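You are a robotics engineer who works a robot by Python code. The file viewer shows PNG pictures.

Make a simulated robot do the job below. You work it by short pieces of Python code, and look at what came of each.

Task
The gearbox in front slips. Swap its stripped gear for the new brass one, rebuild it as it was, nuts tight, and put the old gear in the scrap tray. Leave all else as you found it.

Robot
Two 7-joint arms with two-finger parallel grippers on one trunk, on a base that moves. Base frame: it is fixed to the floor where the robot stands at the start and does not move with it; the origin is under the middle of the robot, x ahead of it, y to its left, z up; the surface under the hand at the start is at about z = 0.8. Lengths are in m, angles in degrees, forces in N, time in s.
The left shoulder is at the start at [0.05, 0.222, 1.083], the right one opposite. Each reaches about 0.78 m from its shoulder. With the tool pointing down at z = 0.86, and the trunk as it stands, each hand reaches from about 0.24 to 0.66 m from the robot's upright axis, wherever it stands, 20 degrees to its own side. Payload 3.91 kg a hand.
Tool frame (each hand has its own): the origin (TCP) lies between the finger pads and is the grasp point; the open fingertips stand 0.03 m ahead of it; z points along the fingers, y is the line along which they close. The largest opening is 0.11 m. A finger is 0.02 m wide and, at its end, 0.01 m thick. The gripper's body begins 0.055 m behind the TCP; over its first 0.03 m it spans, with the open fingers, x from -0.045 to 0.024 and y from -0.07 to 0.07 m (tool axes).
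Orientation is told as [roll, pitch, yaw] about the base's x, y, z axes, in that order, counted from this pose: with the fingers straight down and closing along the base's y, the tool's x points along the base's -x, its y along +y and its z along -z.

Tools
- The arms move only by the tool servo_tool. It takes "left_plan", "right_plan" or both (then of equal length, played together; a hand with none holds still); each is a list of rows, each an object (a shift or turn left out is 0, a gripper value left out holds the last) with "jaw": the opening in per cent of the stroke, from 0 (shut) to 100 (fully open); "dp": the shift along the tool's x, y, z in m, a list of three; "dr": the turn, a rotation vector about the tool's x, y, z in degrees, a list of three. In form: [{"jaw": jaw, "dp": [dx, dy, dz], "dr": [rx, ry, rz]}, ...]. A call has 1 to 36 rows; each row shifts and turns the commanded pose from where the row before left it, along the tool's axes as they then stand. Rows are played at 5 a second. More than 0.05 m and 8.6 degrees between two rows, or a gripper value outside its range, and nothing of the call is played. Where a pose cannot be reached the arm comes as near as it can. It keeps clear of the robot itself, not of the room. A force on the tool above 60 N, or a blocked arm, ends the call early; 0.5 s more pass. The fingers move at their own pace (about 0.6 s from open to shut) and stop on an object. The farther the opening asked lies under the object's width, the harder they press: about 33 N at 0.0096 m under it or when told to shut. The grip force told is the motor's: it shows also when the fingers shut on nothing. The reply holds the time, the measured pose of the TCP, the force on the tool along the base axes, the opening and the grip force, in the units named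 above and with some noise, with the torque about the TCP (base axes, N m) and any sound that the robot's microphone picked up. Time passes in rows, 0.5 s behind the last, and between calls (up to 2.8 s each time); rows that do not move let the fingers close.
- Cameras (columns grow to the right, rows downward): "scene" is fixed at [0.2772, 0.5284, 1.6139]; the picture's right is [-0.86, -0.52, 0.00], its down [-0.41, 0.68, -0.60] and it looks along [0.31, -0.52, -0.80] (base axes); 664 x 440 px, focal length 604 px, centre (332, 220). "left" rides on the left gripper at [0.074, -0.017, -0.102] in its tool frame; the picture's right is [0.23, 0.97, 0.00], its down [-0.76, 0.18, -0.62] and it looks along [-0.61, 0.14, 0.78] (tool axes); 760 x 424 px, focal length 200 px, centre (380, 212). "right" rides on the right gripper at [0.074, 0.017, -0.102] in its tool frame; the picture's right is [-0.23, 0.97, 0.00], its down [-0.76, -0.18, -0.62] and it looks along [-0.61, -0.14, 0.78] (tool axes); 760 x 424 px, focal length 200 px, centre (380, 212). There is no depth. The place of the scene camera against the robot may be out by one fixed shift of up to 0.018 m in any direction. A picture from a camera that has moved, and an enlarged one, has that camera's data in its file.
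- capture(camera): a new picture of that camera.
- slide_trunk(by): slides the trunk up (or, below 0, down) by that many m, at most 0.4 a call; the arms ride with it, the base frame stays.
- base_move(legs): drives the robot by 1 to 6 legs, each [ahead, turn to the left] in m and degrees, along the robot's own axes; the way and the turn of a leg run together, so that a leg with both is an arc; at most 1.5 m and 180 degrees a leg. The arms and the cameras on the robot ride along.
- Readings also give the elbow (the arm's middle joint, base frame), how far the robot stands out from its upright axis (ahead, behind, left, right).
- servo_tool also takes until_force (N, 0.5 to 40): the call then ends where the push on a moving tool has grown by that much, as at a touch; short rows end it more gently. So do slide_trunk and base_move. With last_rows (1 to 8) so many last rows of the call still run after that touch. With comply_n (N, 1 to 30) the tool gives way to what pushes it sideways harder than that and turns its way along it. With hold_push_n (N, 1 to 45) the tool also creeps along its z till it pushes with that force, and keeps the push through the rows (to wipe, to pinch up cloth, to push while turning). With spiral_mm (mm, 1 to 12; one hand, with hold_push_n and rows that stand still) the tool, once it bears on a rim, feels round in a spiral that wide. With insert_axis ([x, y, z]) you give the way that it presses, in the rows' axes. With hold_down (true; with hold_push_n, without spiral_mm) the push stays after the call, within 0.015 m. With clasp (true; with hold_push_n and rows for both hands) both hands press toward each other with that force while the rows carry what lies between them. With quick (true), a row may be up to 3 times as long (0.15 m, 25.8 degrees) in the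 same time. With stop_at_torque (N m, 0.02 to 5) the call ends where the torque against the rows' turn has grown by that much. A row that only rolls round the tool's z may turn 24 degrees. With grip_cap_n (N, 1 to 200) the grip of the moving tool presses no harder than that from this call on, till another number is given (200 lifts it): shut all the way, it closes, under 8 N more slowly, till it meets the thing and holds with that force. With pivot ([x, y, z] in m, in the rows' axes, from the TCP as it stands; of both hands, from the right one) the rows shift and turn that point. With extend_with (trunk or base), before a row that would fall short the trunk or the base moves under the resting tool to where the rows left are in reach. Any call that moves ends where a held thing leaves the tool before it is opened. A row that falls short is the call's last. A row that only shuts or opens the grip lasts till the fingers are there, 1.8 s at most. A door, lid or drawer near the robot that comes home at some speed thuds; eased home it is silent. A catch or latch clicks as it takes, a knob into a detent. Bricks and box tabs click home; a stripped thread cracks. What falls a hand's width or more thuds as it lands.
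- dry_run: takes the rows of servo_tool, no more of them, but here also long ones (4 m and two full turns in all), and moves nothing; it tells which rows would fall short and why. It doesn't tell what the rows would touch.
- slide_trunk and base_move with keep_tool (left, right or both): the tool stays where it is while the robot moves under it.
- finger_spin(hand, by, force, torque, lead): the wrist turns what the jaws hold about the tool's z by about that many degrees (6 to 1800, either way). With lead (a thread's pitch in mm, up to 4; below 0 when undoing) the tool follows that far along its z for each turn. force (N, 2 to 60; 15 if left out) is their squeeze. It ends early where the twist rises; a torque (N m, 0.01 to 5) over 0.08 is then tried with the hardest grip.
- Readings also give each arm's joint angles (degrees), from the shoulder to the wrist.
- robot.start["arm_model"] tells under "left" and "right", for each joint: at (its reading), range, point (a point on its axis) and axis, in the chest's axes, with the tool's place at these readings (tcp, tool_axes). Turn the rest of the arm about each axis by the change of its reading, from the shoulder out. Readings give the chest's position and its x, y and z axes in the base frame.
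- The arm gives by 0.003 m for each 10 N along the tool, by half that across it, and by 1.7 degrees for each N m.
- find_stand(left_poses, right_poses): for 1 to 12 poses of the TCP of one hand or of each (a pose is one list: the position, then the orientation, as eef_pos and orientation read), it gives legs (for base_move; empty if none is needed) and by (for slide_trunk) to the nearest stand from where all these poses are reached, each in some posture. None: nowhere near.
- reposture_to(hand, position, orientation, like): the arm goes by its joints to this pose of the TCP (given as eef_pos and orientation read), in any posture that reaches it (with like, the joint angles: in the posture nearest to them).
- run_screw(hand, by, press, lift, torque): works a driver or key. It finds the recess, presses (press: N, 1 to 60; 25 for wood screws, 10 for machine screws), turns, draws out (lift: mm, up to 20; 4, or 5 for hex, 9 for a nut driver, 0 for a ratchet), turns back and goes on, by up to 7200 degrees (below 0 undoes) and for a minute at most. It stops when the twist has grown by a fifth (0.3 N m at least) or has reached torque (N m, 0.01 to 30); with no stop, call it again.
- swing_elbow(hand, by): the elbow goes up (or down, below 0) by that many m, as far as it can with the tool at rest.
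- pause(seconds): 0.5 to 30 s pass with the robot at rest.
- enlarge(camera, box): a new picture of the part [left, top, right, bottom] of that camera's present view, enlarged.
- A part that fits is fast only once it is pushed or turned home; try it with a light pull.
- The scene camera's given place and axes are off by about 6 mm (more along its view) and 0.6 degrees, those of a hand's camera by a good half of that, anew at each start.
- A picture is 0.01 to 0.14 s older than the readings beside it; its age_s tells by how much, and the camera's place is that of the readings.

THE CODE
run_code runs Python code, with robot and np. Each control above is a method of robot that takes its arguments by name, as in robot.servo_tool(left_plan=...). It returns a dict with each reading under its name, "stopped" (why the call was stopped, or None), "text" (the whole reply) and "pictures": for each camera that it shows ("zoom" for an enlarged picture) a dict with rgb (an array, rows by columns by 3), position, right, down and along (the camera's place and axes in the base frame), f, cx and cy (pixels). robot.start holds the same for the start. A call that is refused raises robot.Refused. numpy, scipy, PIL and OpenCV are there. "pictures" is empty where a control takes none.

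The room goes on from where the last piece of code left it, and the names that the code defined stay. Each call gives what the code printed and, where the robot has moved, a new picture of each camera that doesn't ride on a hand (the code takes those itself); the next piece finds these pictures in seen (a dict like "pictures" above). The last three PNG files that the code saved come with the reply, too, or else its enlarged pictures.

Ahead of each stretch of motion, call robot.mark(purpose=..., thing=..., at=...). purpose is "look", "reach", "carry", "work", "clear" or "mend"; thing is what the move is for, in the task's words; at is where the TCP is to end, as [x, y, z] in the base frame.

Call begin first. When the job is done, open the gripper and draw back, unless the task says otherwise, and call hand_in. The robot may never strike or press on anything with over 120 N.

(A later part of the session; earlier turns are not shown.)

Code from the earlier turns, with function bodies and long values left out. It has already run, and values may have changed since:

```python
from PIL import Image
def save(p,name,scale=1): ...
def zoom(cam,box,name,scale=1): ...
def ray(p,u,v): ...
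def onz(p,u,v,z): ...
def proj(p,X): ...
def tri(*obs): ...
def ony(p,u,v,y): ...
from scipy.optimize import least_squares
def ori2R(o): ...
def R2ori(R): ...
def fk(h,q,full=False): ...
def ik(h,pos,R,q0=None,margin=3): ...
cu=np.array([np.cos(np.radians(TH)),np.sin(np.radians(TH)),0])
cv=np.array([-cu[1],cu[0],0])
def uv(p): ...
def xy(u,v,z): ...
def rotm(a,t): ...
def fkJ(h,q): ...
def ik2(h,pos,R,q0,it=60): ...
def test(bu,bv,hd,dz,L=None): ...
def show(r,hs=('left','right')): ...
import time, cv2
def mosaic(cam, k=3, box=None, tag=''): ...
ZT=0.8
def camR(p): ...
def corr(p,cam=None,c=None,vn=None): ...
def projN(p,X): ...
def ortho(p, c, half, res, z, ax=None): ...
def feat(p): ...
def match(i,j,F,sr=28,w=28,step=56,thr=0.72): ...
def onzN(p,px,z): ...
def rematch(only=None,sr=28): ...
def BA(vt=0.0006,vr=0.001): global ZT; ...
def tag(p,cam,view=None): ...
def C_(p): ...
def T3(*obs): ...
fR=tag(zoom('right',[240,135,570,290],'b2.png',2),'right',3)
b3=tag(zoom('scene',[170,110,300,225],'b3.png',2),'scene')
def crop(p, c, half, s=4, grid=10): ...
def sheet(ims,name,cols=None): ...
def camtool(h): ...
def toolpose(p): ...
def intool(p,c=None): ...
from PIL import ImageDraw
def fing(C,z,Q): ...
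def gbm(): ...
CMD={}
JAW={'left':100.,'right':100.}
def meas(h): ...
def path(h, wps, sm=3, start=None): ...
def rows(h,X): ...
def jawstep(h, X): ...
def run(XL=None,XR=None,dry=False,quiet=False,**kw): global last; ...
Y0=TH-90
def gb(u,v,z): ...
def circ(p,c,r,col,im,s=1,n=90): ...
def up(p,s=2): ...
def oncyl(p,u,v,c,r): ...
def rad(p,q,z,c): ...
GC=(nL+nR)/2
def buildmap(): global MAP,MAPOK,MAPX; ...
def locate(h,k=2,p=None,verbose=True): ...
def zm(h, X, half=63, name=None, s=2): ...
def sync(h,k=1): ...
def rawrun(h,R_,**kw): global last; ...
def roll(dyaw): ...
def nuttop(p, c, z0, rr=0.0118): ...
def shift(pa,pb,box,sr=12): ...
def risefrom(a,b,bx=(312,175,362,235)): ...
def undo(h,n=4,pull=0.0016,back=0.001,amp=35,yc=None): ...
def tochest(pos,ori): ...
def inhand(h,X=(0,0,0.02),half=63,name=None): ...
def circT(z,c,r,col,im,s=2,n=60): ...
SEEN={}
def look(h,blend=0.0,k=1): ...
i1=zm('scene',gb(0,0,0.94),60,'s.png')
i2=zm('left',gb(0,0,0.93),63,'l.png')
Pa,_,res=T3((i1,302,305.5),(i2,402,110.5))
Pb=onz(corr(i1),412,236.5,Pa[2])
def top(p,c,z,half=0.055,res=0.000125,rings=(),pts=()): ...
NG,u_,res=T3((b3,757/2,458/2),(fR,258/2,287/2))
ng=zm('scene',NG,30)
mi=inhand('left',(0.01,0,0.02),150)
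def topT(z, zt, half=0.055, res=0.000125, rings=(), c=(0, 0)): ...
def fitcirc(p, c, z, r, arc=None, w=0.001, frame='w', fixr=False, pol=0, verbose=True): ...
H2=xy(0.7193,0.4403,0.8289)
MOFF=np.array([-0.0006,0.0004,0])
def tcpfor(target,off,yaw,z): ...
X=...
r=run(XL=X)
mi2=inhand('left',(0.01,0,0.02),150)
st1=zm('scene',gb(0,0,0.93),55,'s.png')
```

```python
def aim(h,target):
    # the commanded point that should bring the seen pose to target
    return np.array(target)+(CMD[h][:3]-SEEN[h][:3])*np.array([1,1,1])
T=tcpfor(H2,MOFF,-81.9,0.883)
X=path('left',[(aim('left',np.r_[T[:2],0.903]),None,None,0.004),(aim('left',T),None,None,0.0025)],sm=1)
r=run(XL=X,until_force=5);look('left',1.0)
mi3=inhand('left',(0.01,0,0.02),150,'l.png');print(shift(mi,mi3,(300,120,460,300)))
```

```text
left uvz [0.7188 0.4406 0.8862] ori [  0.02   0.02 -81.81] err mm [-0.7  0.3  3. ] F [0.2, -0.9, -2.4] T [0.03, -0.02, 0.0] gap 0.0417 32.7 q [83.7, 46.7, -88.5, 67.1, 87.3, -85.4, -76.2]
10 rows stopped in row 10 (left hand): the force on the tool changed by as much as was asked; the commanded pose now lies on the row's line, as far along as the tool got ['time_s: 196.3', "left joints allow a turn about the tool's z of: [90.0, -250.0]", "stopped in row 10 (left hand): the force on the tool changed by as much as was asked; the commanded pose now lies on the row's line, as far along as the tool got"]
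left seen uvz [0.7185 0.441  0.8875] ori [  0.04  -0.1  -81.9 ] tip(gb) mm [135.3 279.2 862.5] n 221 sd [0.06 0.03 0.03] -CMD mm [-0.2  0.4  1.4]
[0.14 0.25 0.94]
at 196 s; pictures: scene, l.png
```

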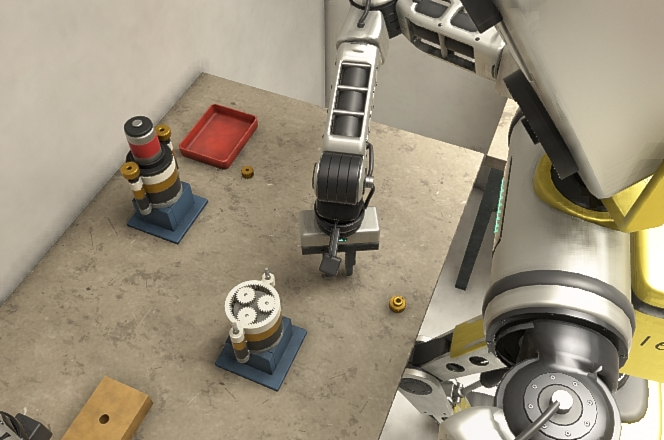

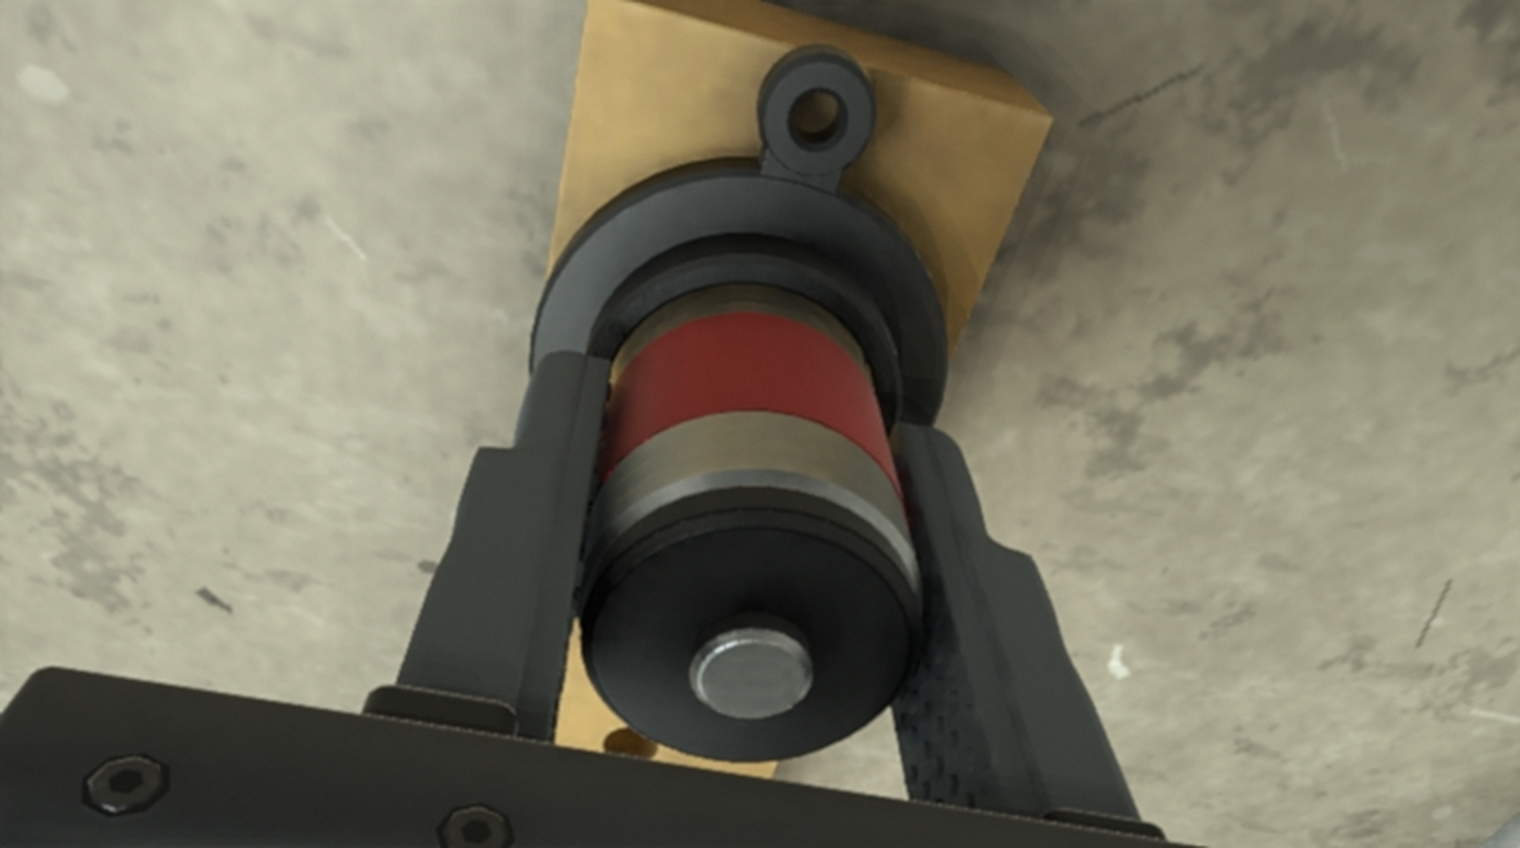

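```python
MP=SEEN['left'].copy()
robot.mark(purpose='clear',thing='motor',at=[float(MP[0]),float(MP[1]),0.96])
r=rawrun('left',[{'jaw':58}]);assert not r['stopped'];look('left')
mi4=inhand('left',(0.01,0,0.02),150);print('motor after release',shift(mi,mi4,(330,120,430,300)))
RC,rr=fitcirc(st1,gb(0,0.001,0),0.9322,0.035,arc=[(-60,60)],fixr=True)
RC=gb(0.0001,0.001,0.9322)
look('right',1.0)
robot.mark(purpose='reach',thing='white ring',at=[float(RC[0]),float(RC[1]),0.9475])
c=CMD['left'][:3]
XL=path('left',[(np.r_[c[:2],0.965],None,None,0.02),(xy(0.62,0.39,1.02),Y0,None,0.02)])
XR=path('right',[(xy(0.54,0.01,0.97),-70,76,0.035),(xy(0.575,0.12,1.01),Y0,None,0.03),(np.r_[RC[:2],1.0],Y0,None,0.018)])
run(XL=XL,XR=XR,dry=True)
r=run(XL=XL,XR=XR);assert not r['stopped'];look('left');look('right')
w1=zm('right',RC,63);top(w1,GC,0.9322,half=0.055).save('t.png')
w2=zm('left',RC,63,'l.png')
```

```text
left 1 rows None F [0.1, -0.5, 0.3] mean [-0.32, 0.09, -1.0] T [0.0, 0.0, 0.01] gap 0.0638 0.1 ori [0.1, -0.2, -81.8] ['time_s: 196.9']
left seen uvz [0.7177 0.4405 0.8877] ori [  0.08  -0.1  -81.91] tip(gb) mm [134.5 278.8 862.7] n 206 sd [0.06 0.03 0.03] -CMD mm [-0.8 -0.4  0.2]
motor after release [ 3.89 -1.02  0.96]
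circle [  0.     1.02 932.2 ] r 35.0 inl 0.95
right seen uvz [ 0.5303 -0.0002  0.8371] ori [ -0.05   0.26 -54.76] tip(gb) mm [ -53.1 -161.8  812.1] n 97 sd [0.06 0.1  0.07] -CMD mm [ 0.4  0.2 -0.1]
13 rows: every row is in reach
left uvz [0.6188 0.3902 1.0193] ori [ -0.13  -0.08 -82.33] err mm [-1.2  0.2 -0.7] F [0.4, -0.9, 0.4] T [0.0, 0.04, 0.0] gap 0.0638 0.0 q [96.8, 60.5, -82.3, 100.1, 95.9, -102.8, -56.6]
right uvz [0.5832 0.1617 0.9998] ori [  0.14  -0.32 -81.84] err mm [-0.2 -1.  -0.2] F [-0.3, 0.7, -0.9] T [-0.03, -0.04, 0.01] gap 0.0836 0.1 q [103.4, 0.0, -91.9, 87.3, -76.6, 89.2, 3.5]
13 rows None ['time_s: 199.9', "left joints allow a turn about the tool's z of: [110.0, -230.0]", "right joints allow a turn about the tool's z of: [200.0, -170.0]"]
left seen uvz [0.619  0.3902 1.0195] ori [ -0.11  -0.08 -82.4 ] tip(gb) mm [ 35.7 228.5 994.5] n 321 sd [0.06 0.06 0.04] -CMD mm [-1.   0.2 -0.5]
right seen uvz [0.5834 0.1628 0.9994] ori [  0.14  -0.26 -81.91] tip(gb) mm [  0.2   1.1 974.4] n 253 sd [0.07 0.08 0.05] -CMD mm [ 0.   0.2 -0.6]
at 200 s; pictures: scene, t.png, l.png
```

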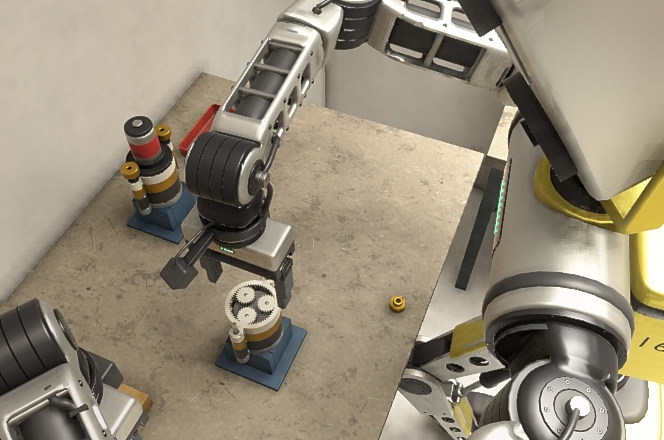

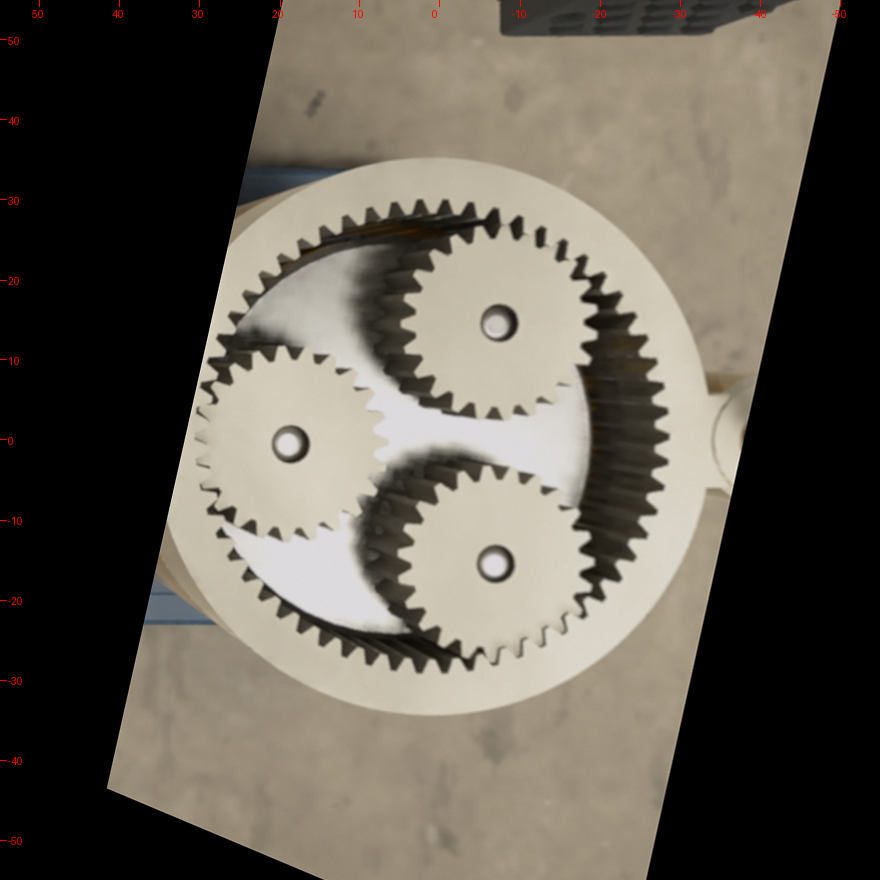

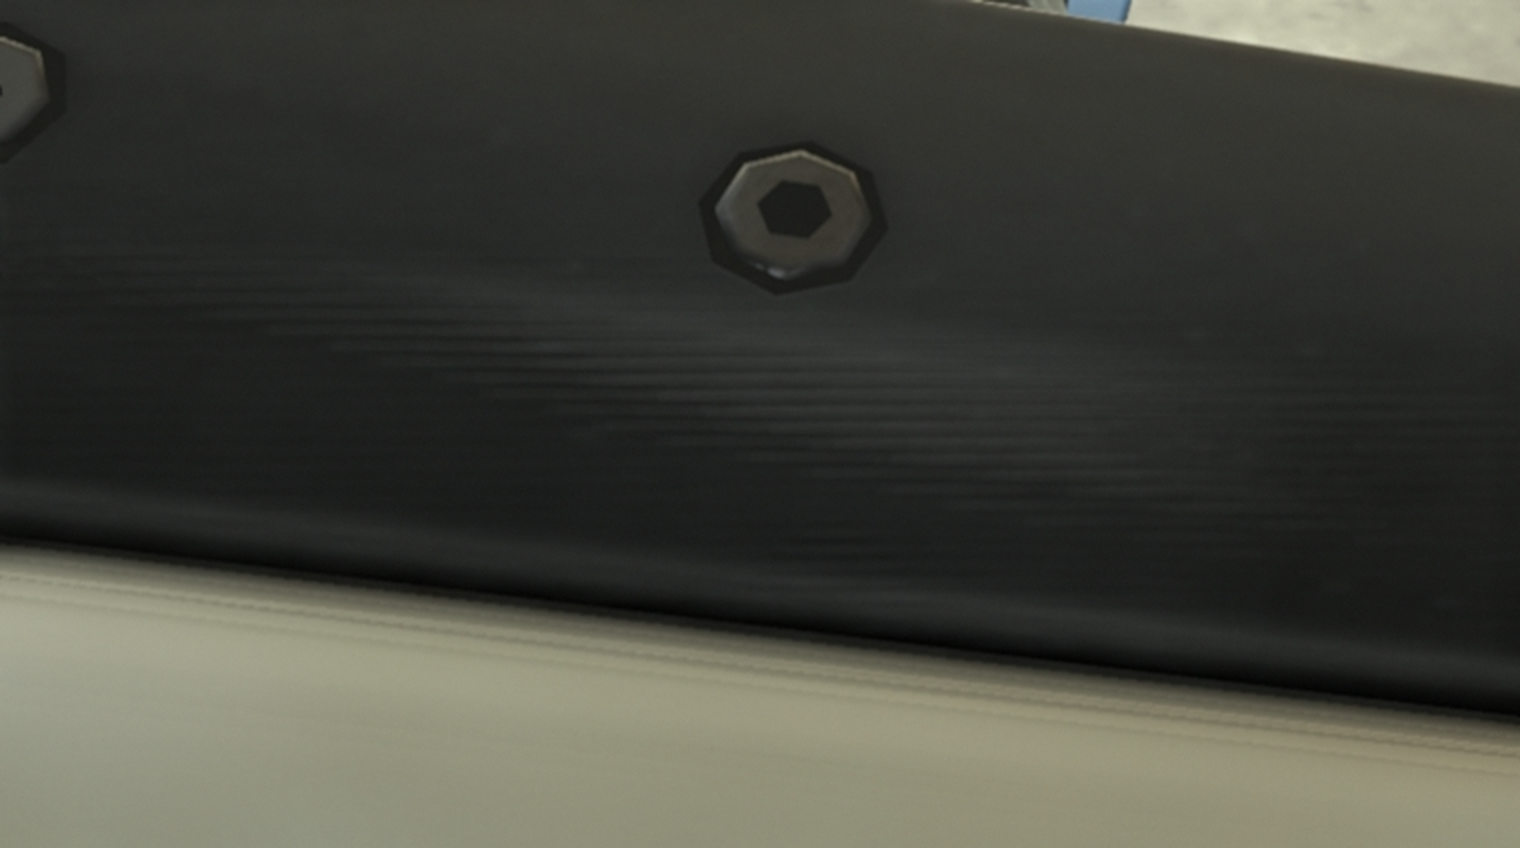

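```python
def ringprof(p,c,z,r,frame='w',n=1440,dr=0.0003):
    q=C_(p) if frame=='w' else intool(p);e1,e2=(cu,cv) if frame=='w' else (np.array([1.,0,0]),np.array([0,1.,0]))
    t=np.arange(n)*2*np.pi/n;D=np.cos(t)[:,None]*e1+np.sin(t)[:,None]*e2
    X=np.array([c[0],c[1],z])+(r+np.linspace(-dr,dr,5))[None,:,None]*D[:,None,:];px,_=projN(q,X);px=(px-.5).astype(np.float32)
    return t,cv2.remap(np.asarray(p['rgb']).astype(np.float32),px[...,0],px[...,1],cv2.INTER_LINEAR).mean(1)
def phase(p,c,z,r,N=None,arc=None,frame='w',ref=None):
    # angle (deg from u toward v) of a tooth, found as the places whose colour is that of the top face
    t,I=ringprof(p,c,z,r,frame);_,I0=ringprof(p,c,z,ref or r-0.0025,frame)
    s=-np.minimum(np.linalg.norm(I-np.median(I0,0),axis=1),45);w=np.ones_like(t)
    if arc:w=sum((((np.degrees(t)-a)%360)<(b-a)).astype(float) for a,b in arc)
    s=(s-(s*w).sum()/w.sum())*w
    F={k:(s*np.exp(1j*k*t)).sum()/w.sum() for k in (range(12,66) if N is None else [N])}
    k=max(F,key=lambda k:abs(F[k]));return k,round(np.degrees(np.angle(F[k]))/k%(360/k),2),round(abs(F[k]),1)
PZ1=0.9314;PL1=[]
for u0,v0 in ((-0.0007,0.0187),(-0.0157,-0.007),(0.0144,-0.0074)):
    c,_=fitcirc(w1,gb(u0,v0,0),PZ1,0.0023,w=0.0006,pol=1);c2,_=fitcirc(st1,c,PZ1,0.0023,w=0.0008,pol=1)
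    PL1.append(c);print('  phase',phase(w1,c,PZ1,0.0114),phase(st1,c2,PZ1,0.0114))
RC,_=fitcirc(w1,RC,0.9322,0.035,arc=[(-40,20),(170,240)],fixr=True)
print('ring',phase(w1,RC,0.9322,0.0286,ref=0.032),phase(st1,gb(0,0.00102,0),0.9322,0.0286,ref=0.032))
C1=np.mean(PL1,0);print('carrier',uv(C1-GC)*1e3,[(round(np.degrees(np.arctan2(*uv(p-C1)[[1,0]])),2),round(np.linalg.norm(p-C1)*1e3,2)) for p in PL1])
X=path('right',[(np.r_[RC[:2],0.965],Y0,None,0.015),(np.r_[RC[:2],0.9475],None,None,0.007)],sm=2)
r=run(XR=X);assert not r['stopped'];look('right')
zm('scene',gb(0,0,0.93),55,'s.png');
```

```text
circle [ -0.59  18.4  931.4 ] r 2.38 inl 0.99
circle [ -0.93  18.56 931.4 ] r 2.4 inl 0.87
  phase (23, np.float64(4.84), np.float64(8.2)) (23, np.float64(5.51), np.float64(9.0))
circle [-15.63  -7.33 931.4 ] r 2.36 inl 0.98
circle [-16.02  -7.27 931.4 ] r 2.4 inl 0.86
  phase (23, np.float64(4.7), np.float64(8.3)) (23, np.float64(4.72), np.float64(9.1))
circle [ 14.61  -7.76 931.4 ] r 2.37 inl 0.94
circle [ 14.32  -7.72 931.4 ] r 2.43 inl 0.86
  phase (23, np.float64(12.4), np.float64(9.4)) (23, np.float64(12.19), np.float64(11.5))
circle [  0.45   1.24 932.2 ] r 35.0 inl 0.57
ring (58, np.float64(6.19), np.float64(7.6)) (58, np.float64(6.15), np.float64(9.0))
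carrier [ -0.5329   1.1065 931.4   ] [(np.float64(90.18), np.float64(17.3)), (np.float64(-150.81), np.float64(17.29)), (np.float64(-30.34), np.float64(17.55))]
right uvz [0.5841 0.1624 0.9468] ori [  0.19  -0.2  -81.9 ] err mm [ 0.4 -0.5 -0.7] F [-0.3, -0.5, 0.7] T [-0.01, -0.04, 0.03] gap 0.0836 0.0 q [98.5, -0.1, -96.3, 88.6, -81.4, 84.3, 4.5]
6 rows None ['time_s: 201.4', "right joints allow a turn about the tool's z of: [170.0, -170.0]"]
right seen uvz [0.5836 0.163  0.9474] ori [  0.17  -0.21 -81.92] tip(gb) mm [  0.4   1.3 922.4] n 182 sd [0.06 0.09 0.04] -CMD mm [-0.1  0.1 -0.1]
at 201 s; pictures: scene, s.png
```

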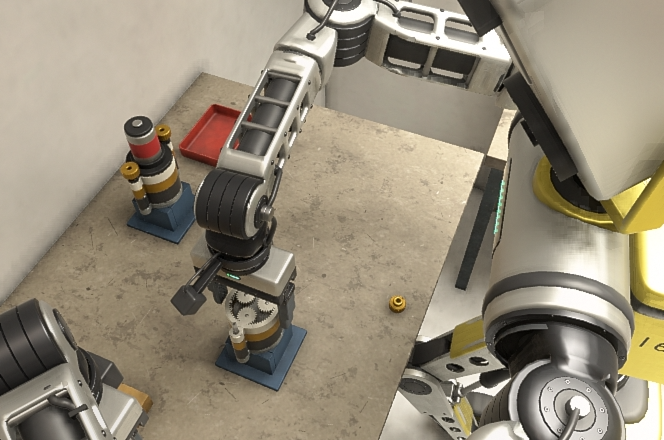

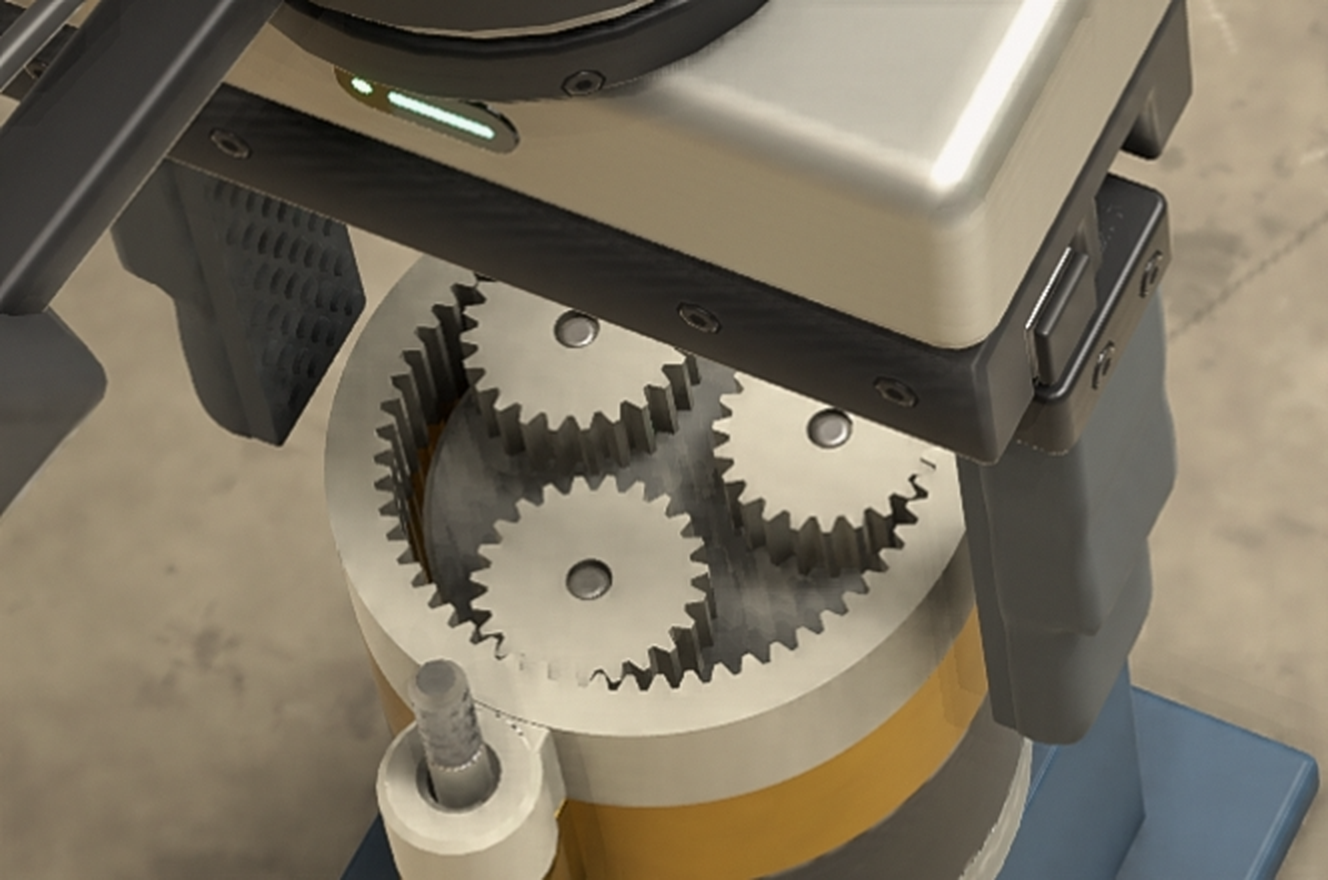

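```python
r=rawrun('right',[{'jaw':58.},{}]);assert not r['stopped'];R1G=look('right').copy()
r1a=inhand('right',(0.005,0,0.016),110)
PK1=xy(0.66,0.0,0)
robot.mark(purpose='carry',thing='white ring',at=[float(PK1[0]),float(PK1[1]),0.832])
X=path('right',[(CMD['right'][:3]+[0,0,0.02],None,None,0.0025)],sm=1)
r=run(XR=X,until_force=6);look('right',1.0 if r['stopped'] else 0)
r1b=inhand('right',(0.005,0,0.016),110,'r.png');s_=zm('scene',gb(0,0,0.93),55,'s.png')
```

```text
right 2 rows None F [0.2, -0.5, -0.5] mean [0.07, -0.14, 0.4] T [-0.01, 0.04, 0.04] gap 0.0682 14.7 ori [0.3, -0.3, -82.4] ['time_s: 202.2']
right seen uvz [0.5836 0.163  0.9473] ori [  0.18  -0.2  -82.41] tip(gb) mm [  0.4   1.2 922.3] n 170 sd [0.07 0.11 0.05] -CMD mm [-0.1  0.1 -0.2]
right uvz [0.5833 0.1624 0.9677] ori [  0.18  -0.15 -82.36] err mm [-0.4 -0.6  0.2] F [-0.4, 2.0, -0.9] T [0.06, -0.02, 0.01] gap 0.0682 15.1 q [100.3, 0.2, -94.6, 88.5, -79.7, 86.1, 4.7]
8 rows None ['time_s: 204.2', "right joints allow a turn about the tool's z of: [170.0, -170.0]"]
right seen uvz [0.5837 0.1623 0.9665] ori [  0.18  -0.16 -82.42] tip(gb) mm [  0.5   0.6 941.5] n 199 sd [0.07 0.1  0.05] -CMD mm [-0.  -0.6 -1. ]
at 204 s; pictures: scene, r.png, s.png
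```

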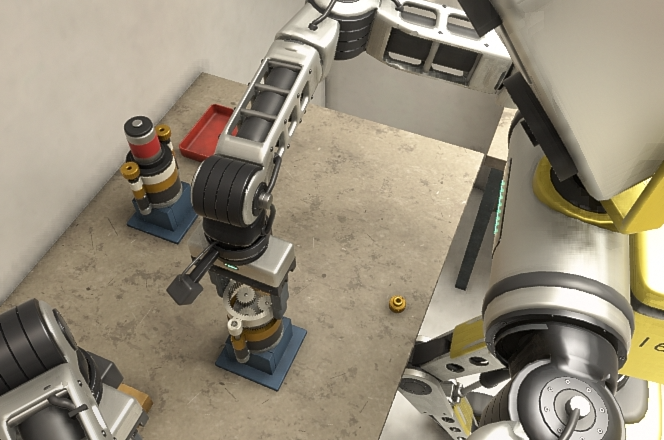

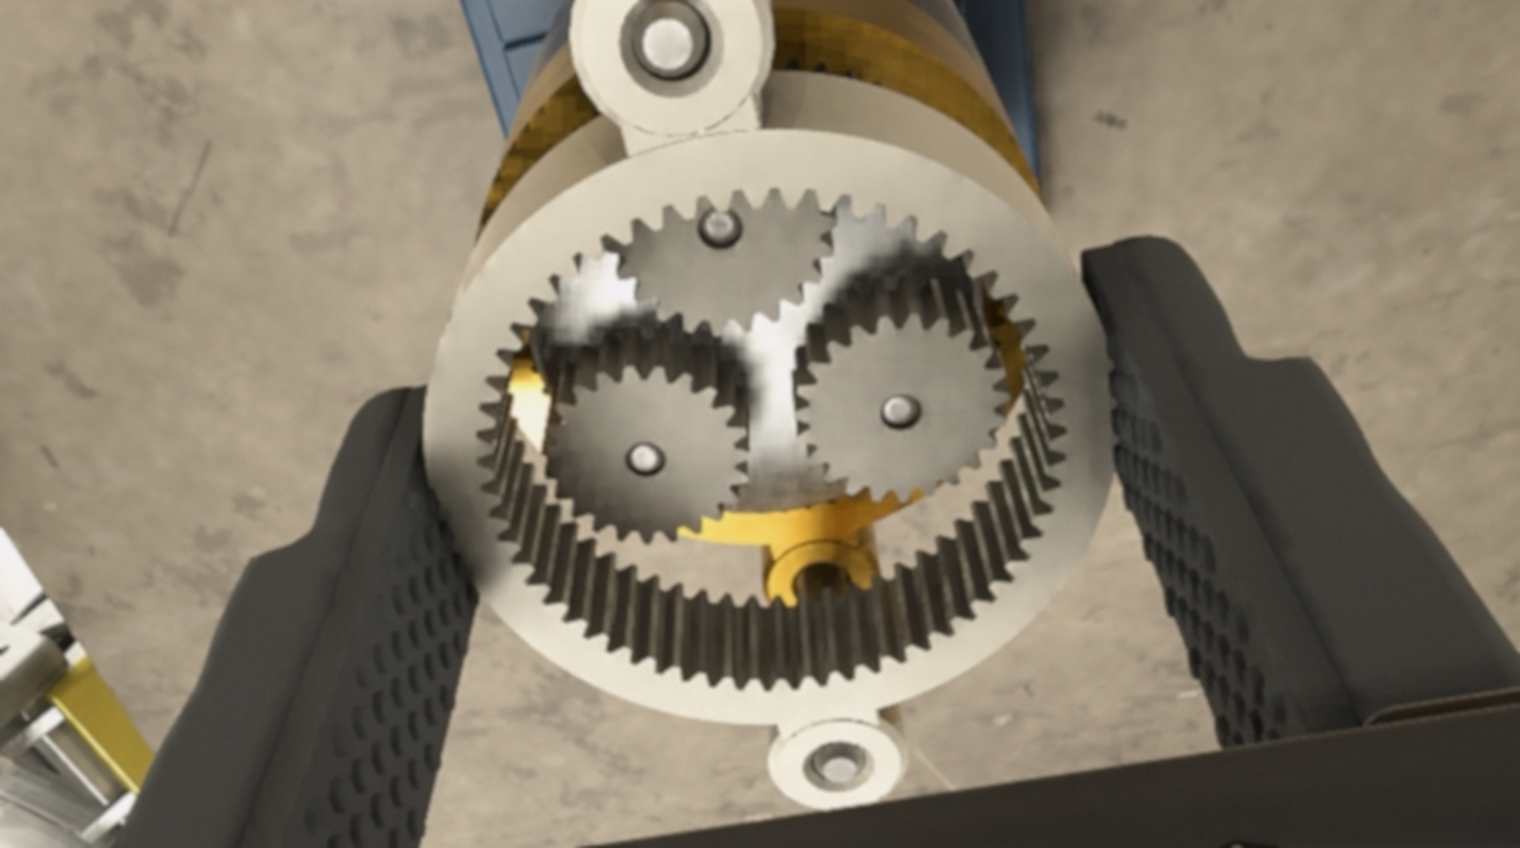

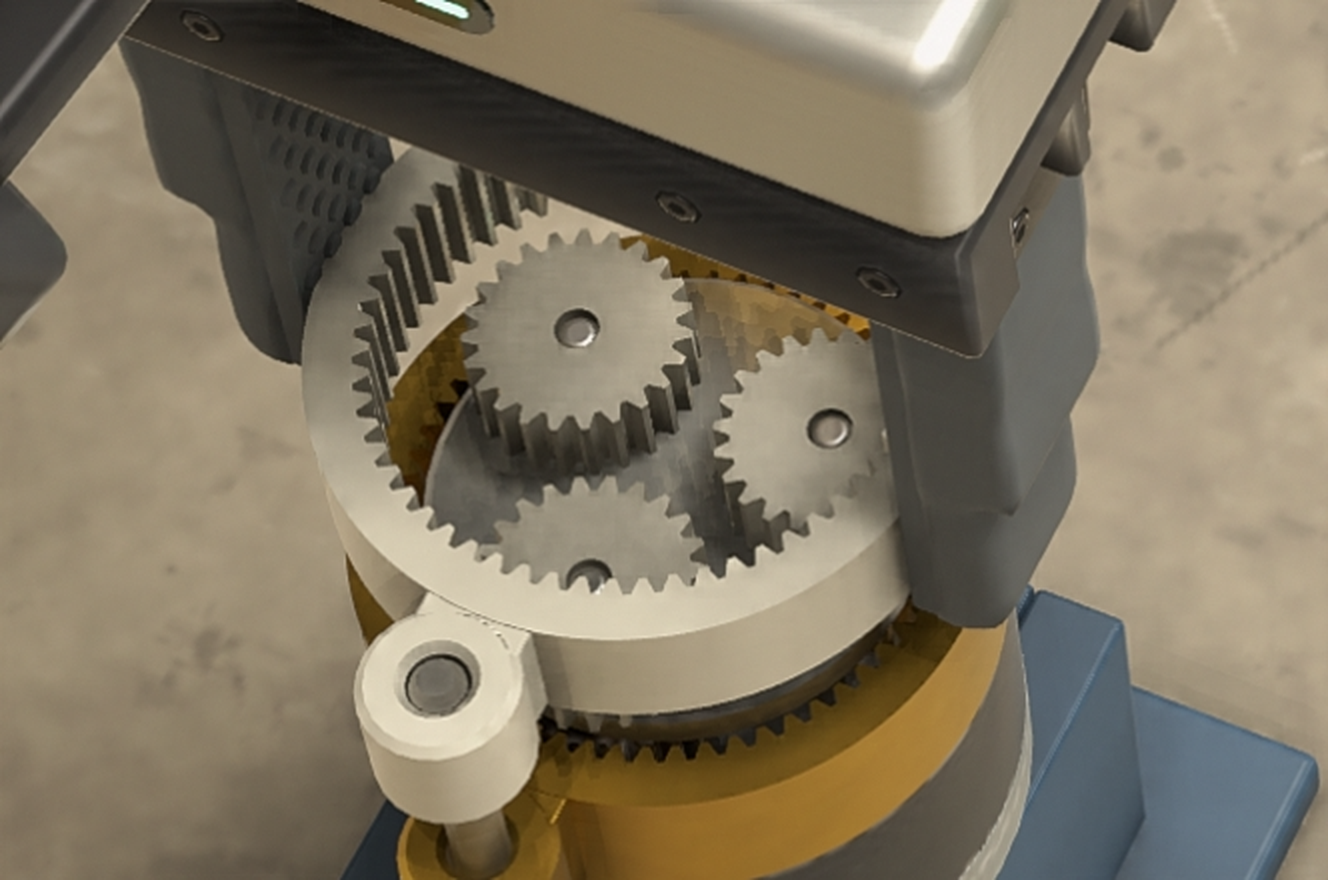

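```python
PK1=xy(0.53,-0.02,0);z1p=ZT+0.0321
robot.mark(purpose='carry',thing='white ring',at=[float(PK1[0]),float(PK1[1]),float(z1p)])
c=CMD['right'][:3]
XR=path('right',[(c+[0,0,0.02],None,None,0.005),(c+[0,0,0.036],None,None,0.01),(xy(0.555,0.04,1.0),None,None,0.022),(PK1+[0,0,0.90],None,None,0.022),(PK1+[0,0,z1p+0.007],None,None,0.015)])
XL=path('left',[(xy(0.59,0.22,1.02),Y0,62,0.025),(np.r_[C1[:2],1.0],Y0,None,0.015)])
XL=np.vstack([np.repeat(np.r_[CMD['left'],JAW['left']][None],len(XR)-len(XL),0),XL])
print(len(XR),np.round([uv(a[:3])[1]-uv(b[:3])[1] for a,b in zip(XL,XR)],2))
r=run(XL=XL,XR=XR);assert not r['stopped'];look('left');look('right')
r=run(XR=path('right',[(aim('right',np.r_[SEEN['right'][:2],z1p-0.003]),None,None,0.002)],sm=1),until_force=3);look('right',1.0)
r1c=inhand('right',(0.005,0,0.016),110,'r.png');print(shift(r1b,r1c,(280,20,390,90),15))
look('left');w3=zm('left',C1,63);top(w3,GC,PZ1).save('t.png');s2=zm('scene',gb(0,0,0.92),55,'s.png')
```

```text
23 [0.23 0.23 0.23 0.23 0.23 0.23 0.24 0.26 0.28 0.3  0.31 0.31 0.31 0.29
 0.28 0.27 0.25 0.24 0.22 0.21 0.2  0.19 0.18]
left uvz [0.5824 0.1631 0.999 ] ori [ -0.21   0.01 -82.29] err mm [-0.4  0.3 -1. ] F [0.7, 0.5, -0.9] T [0.02, 0.03, 0.01] gap 0.0686 0.0 q [97.0, 32.1, -84.5, 112.3, 99.1, -96.1, -16.0]
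right uvz [ 0.5295 -0.0212  0.8389] ori [  0.18  -0.21 -82.31] err mm [-0.5 -1.2  0.6] F [0.4, 0.4, -0.1] T [-0.02, 0.01, -0.04] gap 0.0682 15.0 q [88.3, 33.1, -109.2, 127.1, -103.6, 75.3, 13.2]
23 rows None ['time_s: 209.2', "left joints allow a turn about the tool's z of: [150.0, -190.0]", "right joints allow a turn about the tool's z of: [160.0, -190.0]"]
left seen uvz [0.5821 0.1634 1.    ] ori [ -0.06  -0.11 -82.33] tip(gb) mm [ -1.2   1.7 975. ] n 331 sd [0.05 0.06 0.04] -CMD mm [-0.6  0.6 -0. ]
right seen uvz [ 0.5297 -0.0199  0.8387] ori [  0.17  -0.18 -82.41] tip(gb) mm [ -53.5 -181.7  813.7] n 70 sd [0.1  0.09 0.06] -CMD mm [-0.3  0.1  0.3]
right uvz [ 0.5295 -0.0221  0.8323] ori [  0.15  -0.31 -82.28] err mm [-0.5 -2.1  4.3] F [0.0, -0.4, 1.1] T [-0.01, 0.01, 0.02] gap 0.0682 15.0 q [87.4, 33.0, -109.8, 126.5, -104.8, 74.8, 13.1]
6 rows stopped in row 6 (right hand): the force on the tool changed by as much as was asked; the commanded pose now lies on the row's line, as far along as the tool got ['time_s: 211.1', "right joints allow a turn about the tool's z of: [180.0, -190.0]", "stopped in row 6 (right hand): the force on the tool changed by as much as was asked; the commanded pose now lies on the row's line, as far along as the tool got"]
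right seen uvz [ 0.5298 -0.0203  0.8315] ori [  0.15  -0.18 -82.4 ] tip(gb) mm [ -53.3 -182.1  806.5] n 66 sd [0.11 0.09 0.06] -CMD mm [ 0.4  1.8 -0.7]
[ 0.02 -0.16  0.86]
left seen uvz [0.5819 0.1638 1.    ] ori [ -0.06  -0.16 -82.37] tip(gb) mm [ -1.4   2.1 975. ] n 326 sd [0.05 0.06 0.05] -CMD mm [-0.8  1.   0. ]
at 211 s; pictures: scene, r.png, t.png, s.png
```

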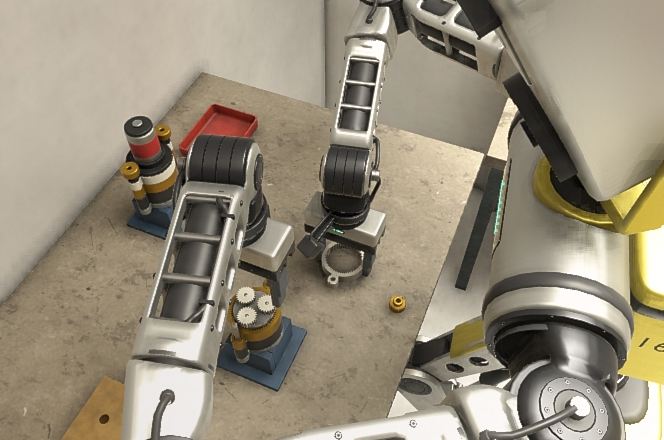

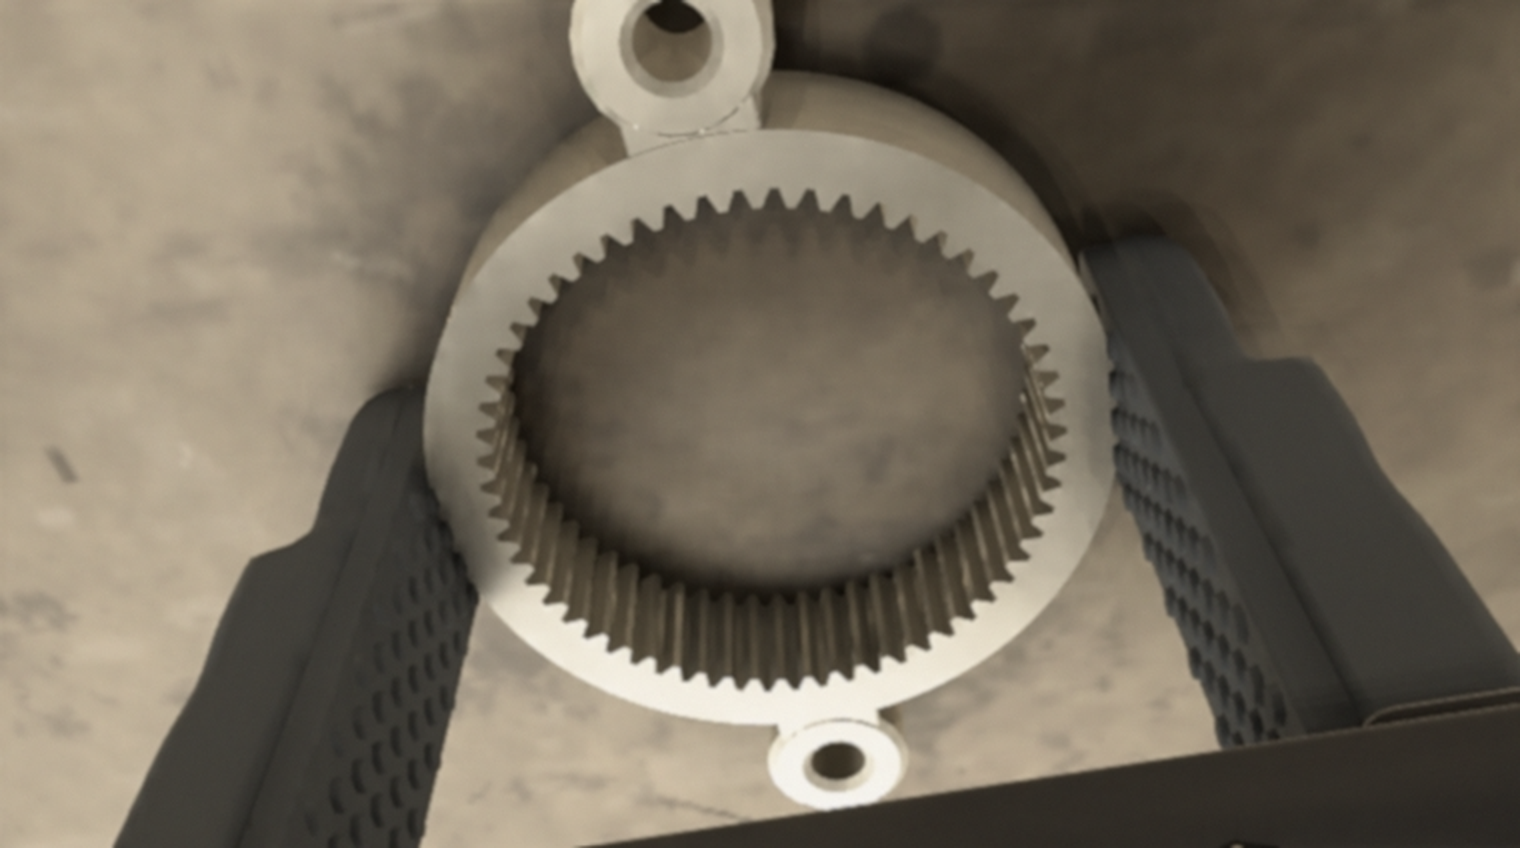

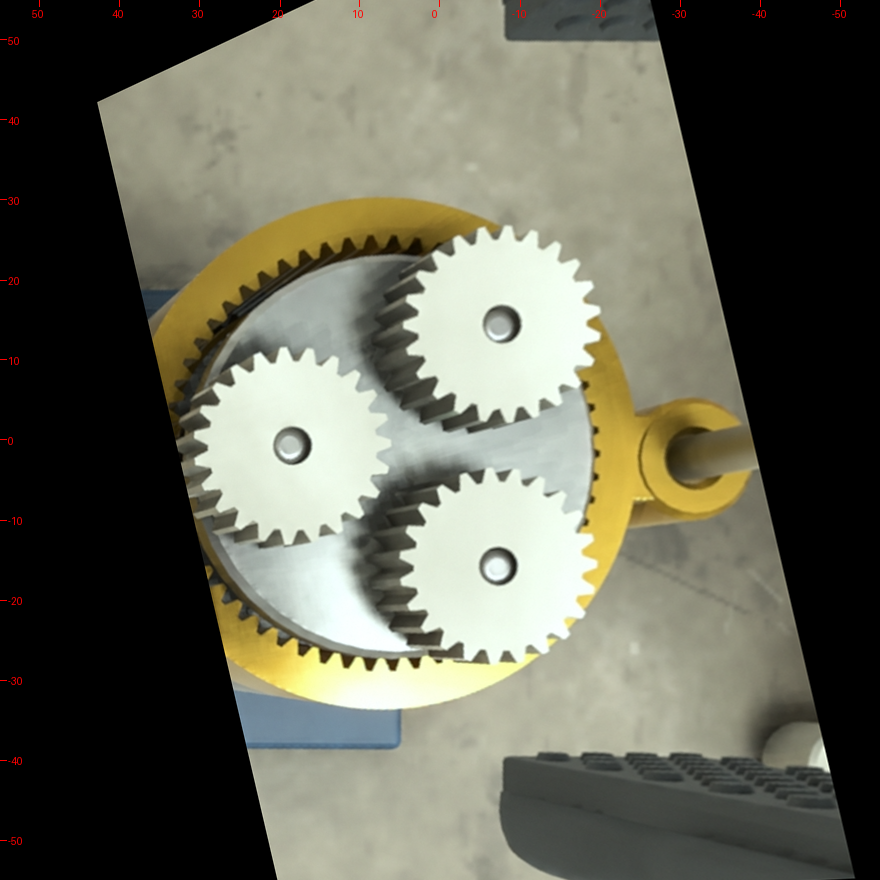

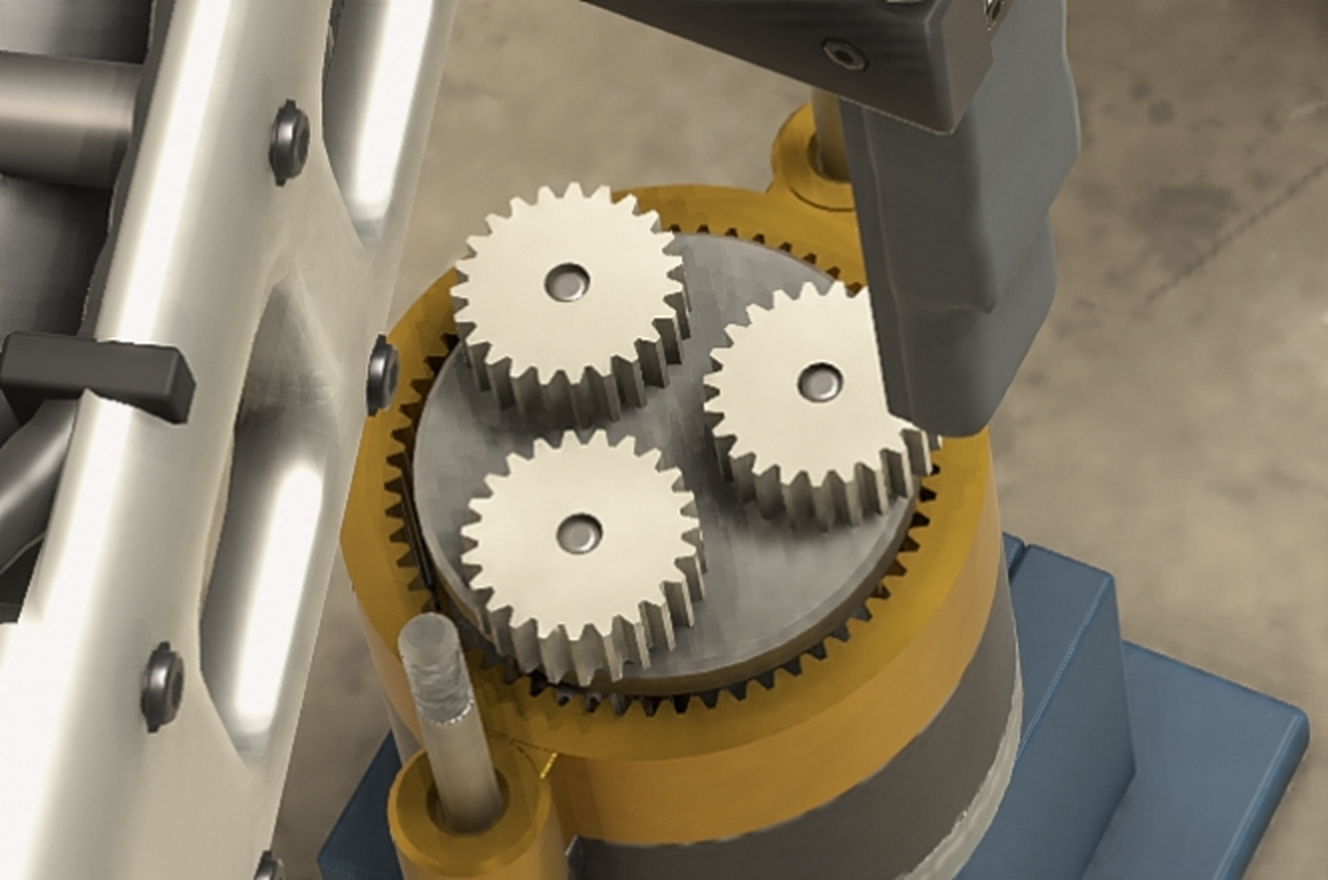

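```python
R1P=SEEN['right'].copy()
for z in (0.914,0.915,0.916):
    print('amber top',z);fitcirc(w3,gb(0,0.001,0),z,0.035,arc=[(-15,40),(150,195),(-80,-65)],w=0.0012);fitcirc(s2,gb(0,0.001,0),z,0.035,arc=[(-75,-50),(120,200)],w=0.0012)
for z in (0.9195,0.9205,0.9215):
    print('disc top',z);fitcirc(w3,C1,z,0.0265,arc=[(10,50),(125,180),(-105,-75)],pol=-1,w=0.0012);fitcirc(s2,C1,z,0.0265,arc=[(10,50),(125,180),(-90,-65)],pol=-1,w=0.0012)
s3=zm('scene',gb(-0.015,0.02,0.917),28,'s.png')
im=up(s3)
for z,col in ((0.9205,'lime'),(0.9155,'cyan')):circ(corr(s3),np.r_[C1[:2]-0.0004*cu[:2],z],0.0265,col,im,2,180)
im.save('s.png')
w4=zm('left',gb(0,0.025,0.917),63,'l.png')
```

```text
amber top 0.914
circle [  0.55   0.04 914.  ] r 35.27 inl 0.88
circle [  0.92  -0.02 914.  ] r 35.03 inl 0.89
amber top 0.915
circle [  0.43   0.45 915.  ] r 35.08 inl 0.85
circle [  0.55   0.42 915.  ] r 34.97 inl 0.89
amber top 0.916
circle [  0.31   0.89 916.  ] r 34.88 inl 0.92
circle [  0.23   0.89 916.  ] r 34.93 inl 0.79
disc top 0.9195
circle [ -0.59   1.03 919.5 ] r 26.87 inl 0.65
circle [ -0.63   0.98 919.5 ] r 26.84 inl 0.74
disc top 0.9205
circle [ -0.08   1.03 920.5 ] r 26.36 inl 0.4
circle [ -0.96   1.25 920.5 ] r 26.89 inl 0.75
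disc top 0.9215
circle [ -0.2    1.55 921.5 ] r 26.23 inl 0.51
circle [ -1.33   1.71 921.5 ] r 26.85 inl 0.8
at 211 s; pictures: s.png, l.png
```

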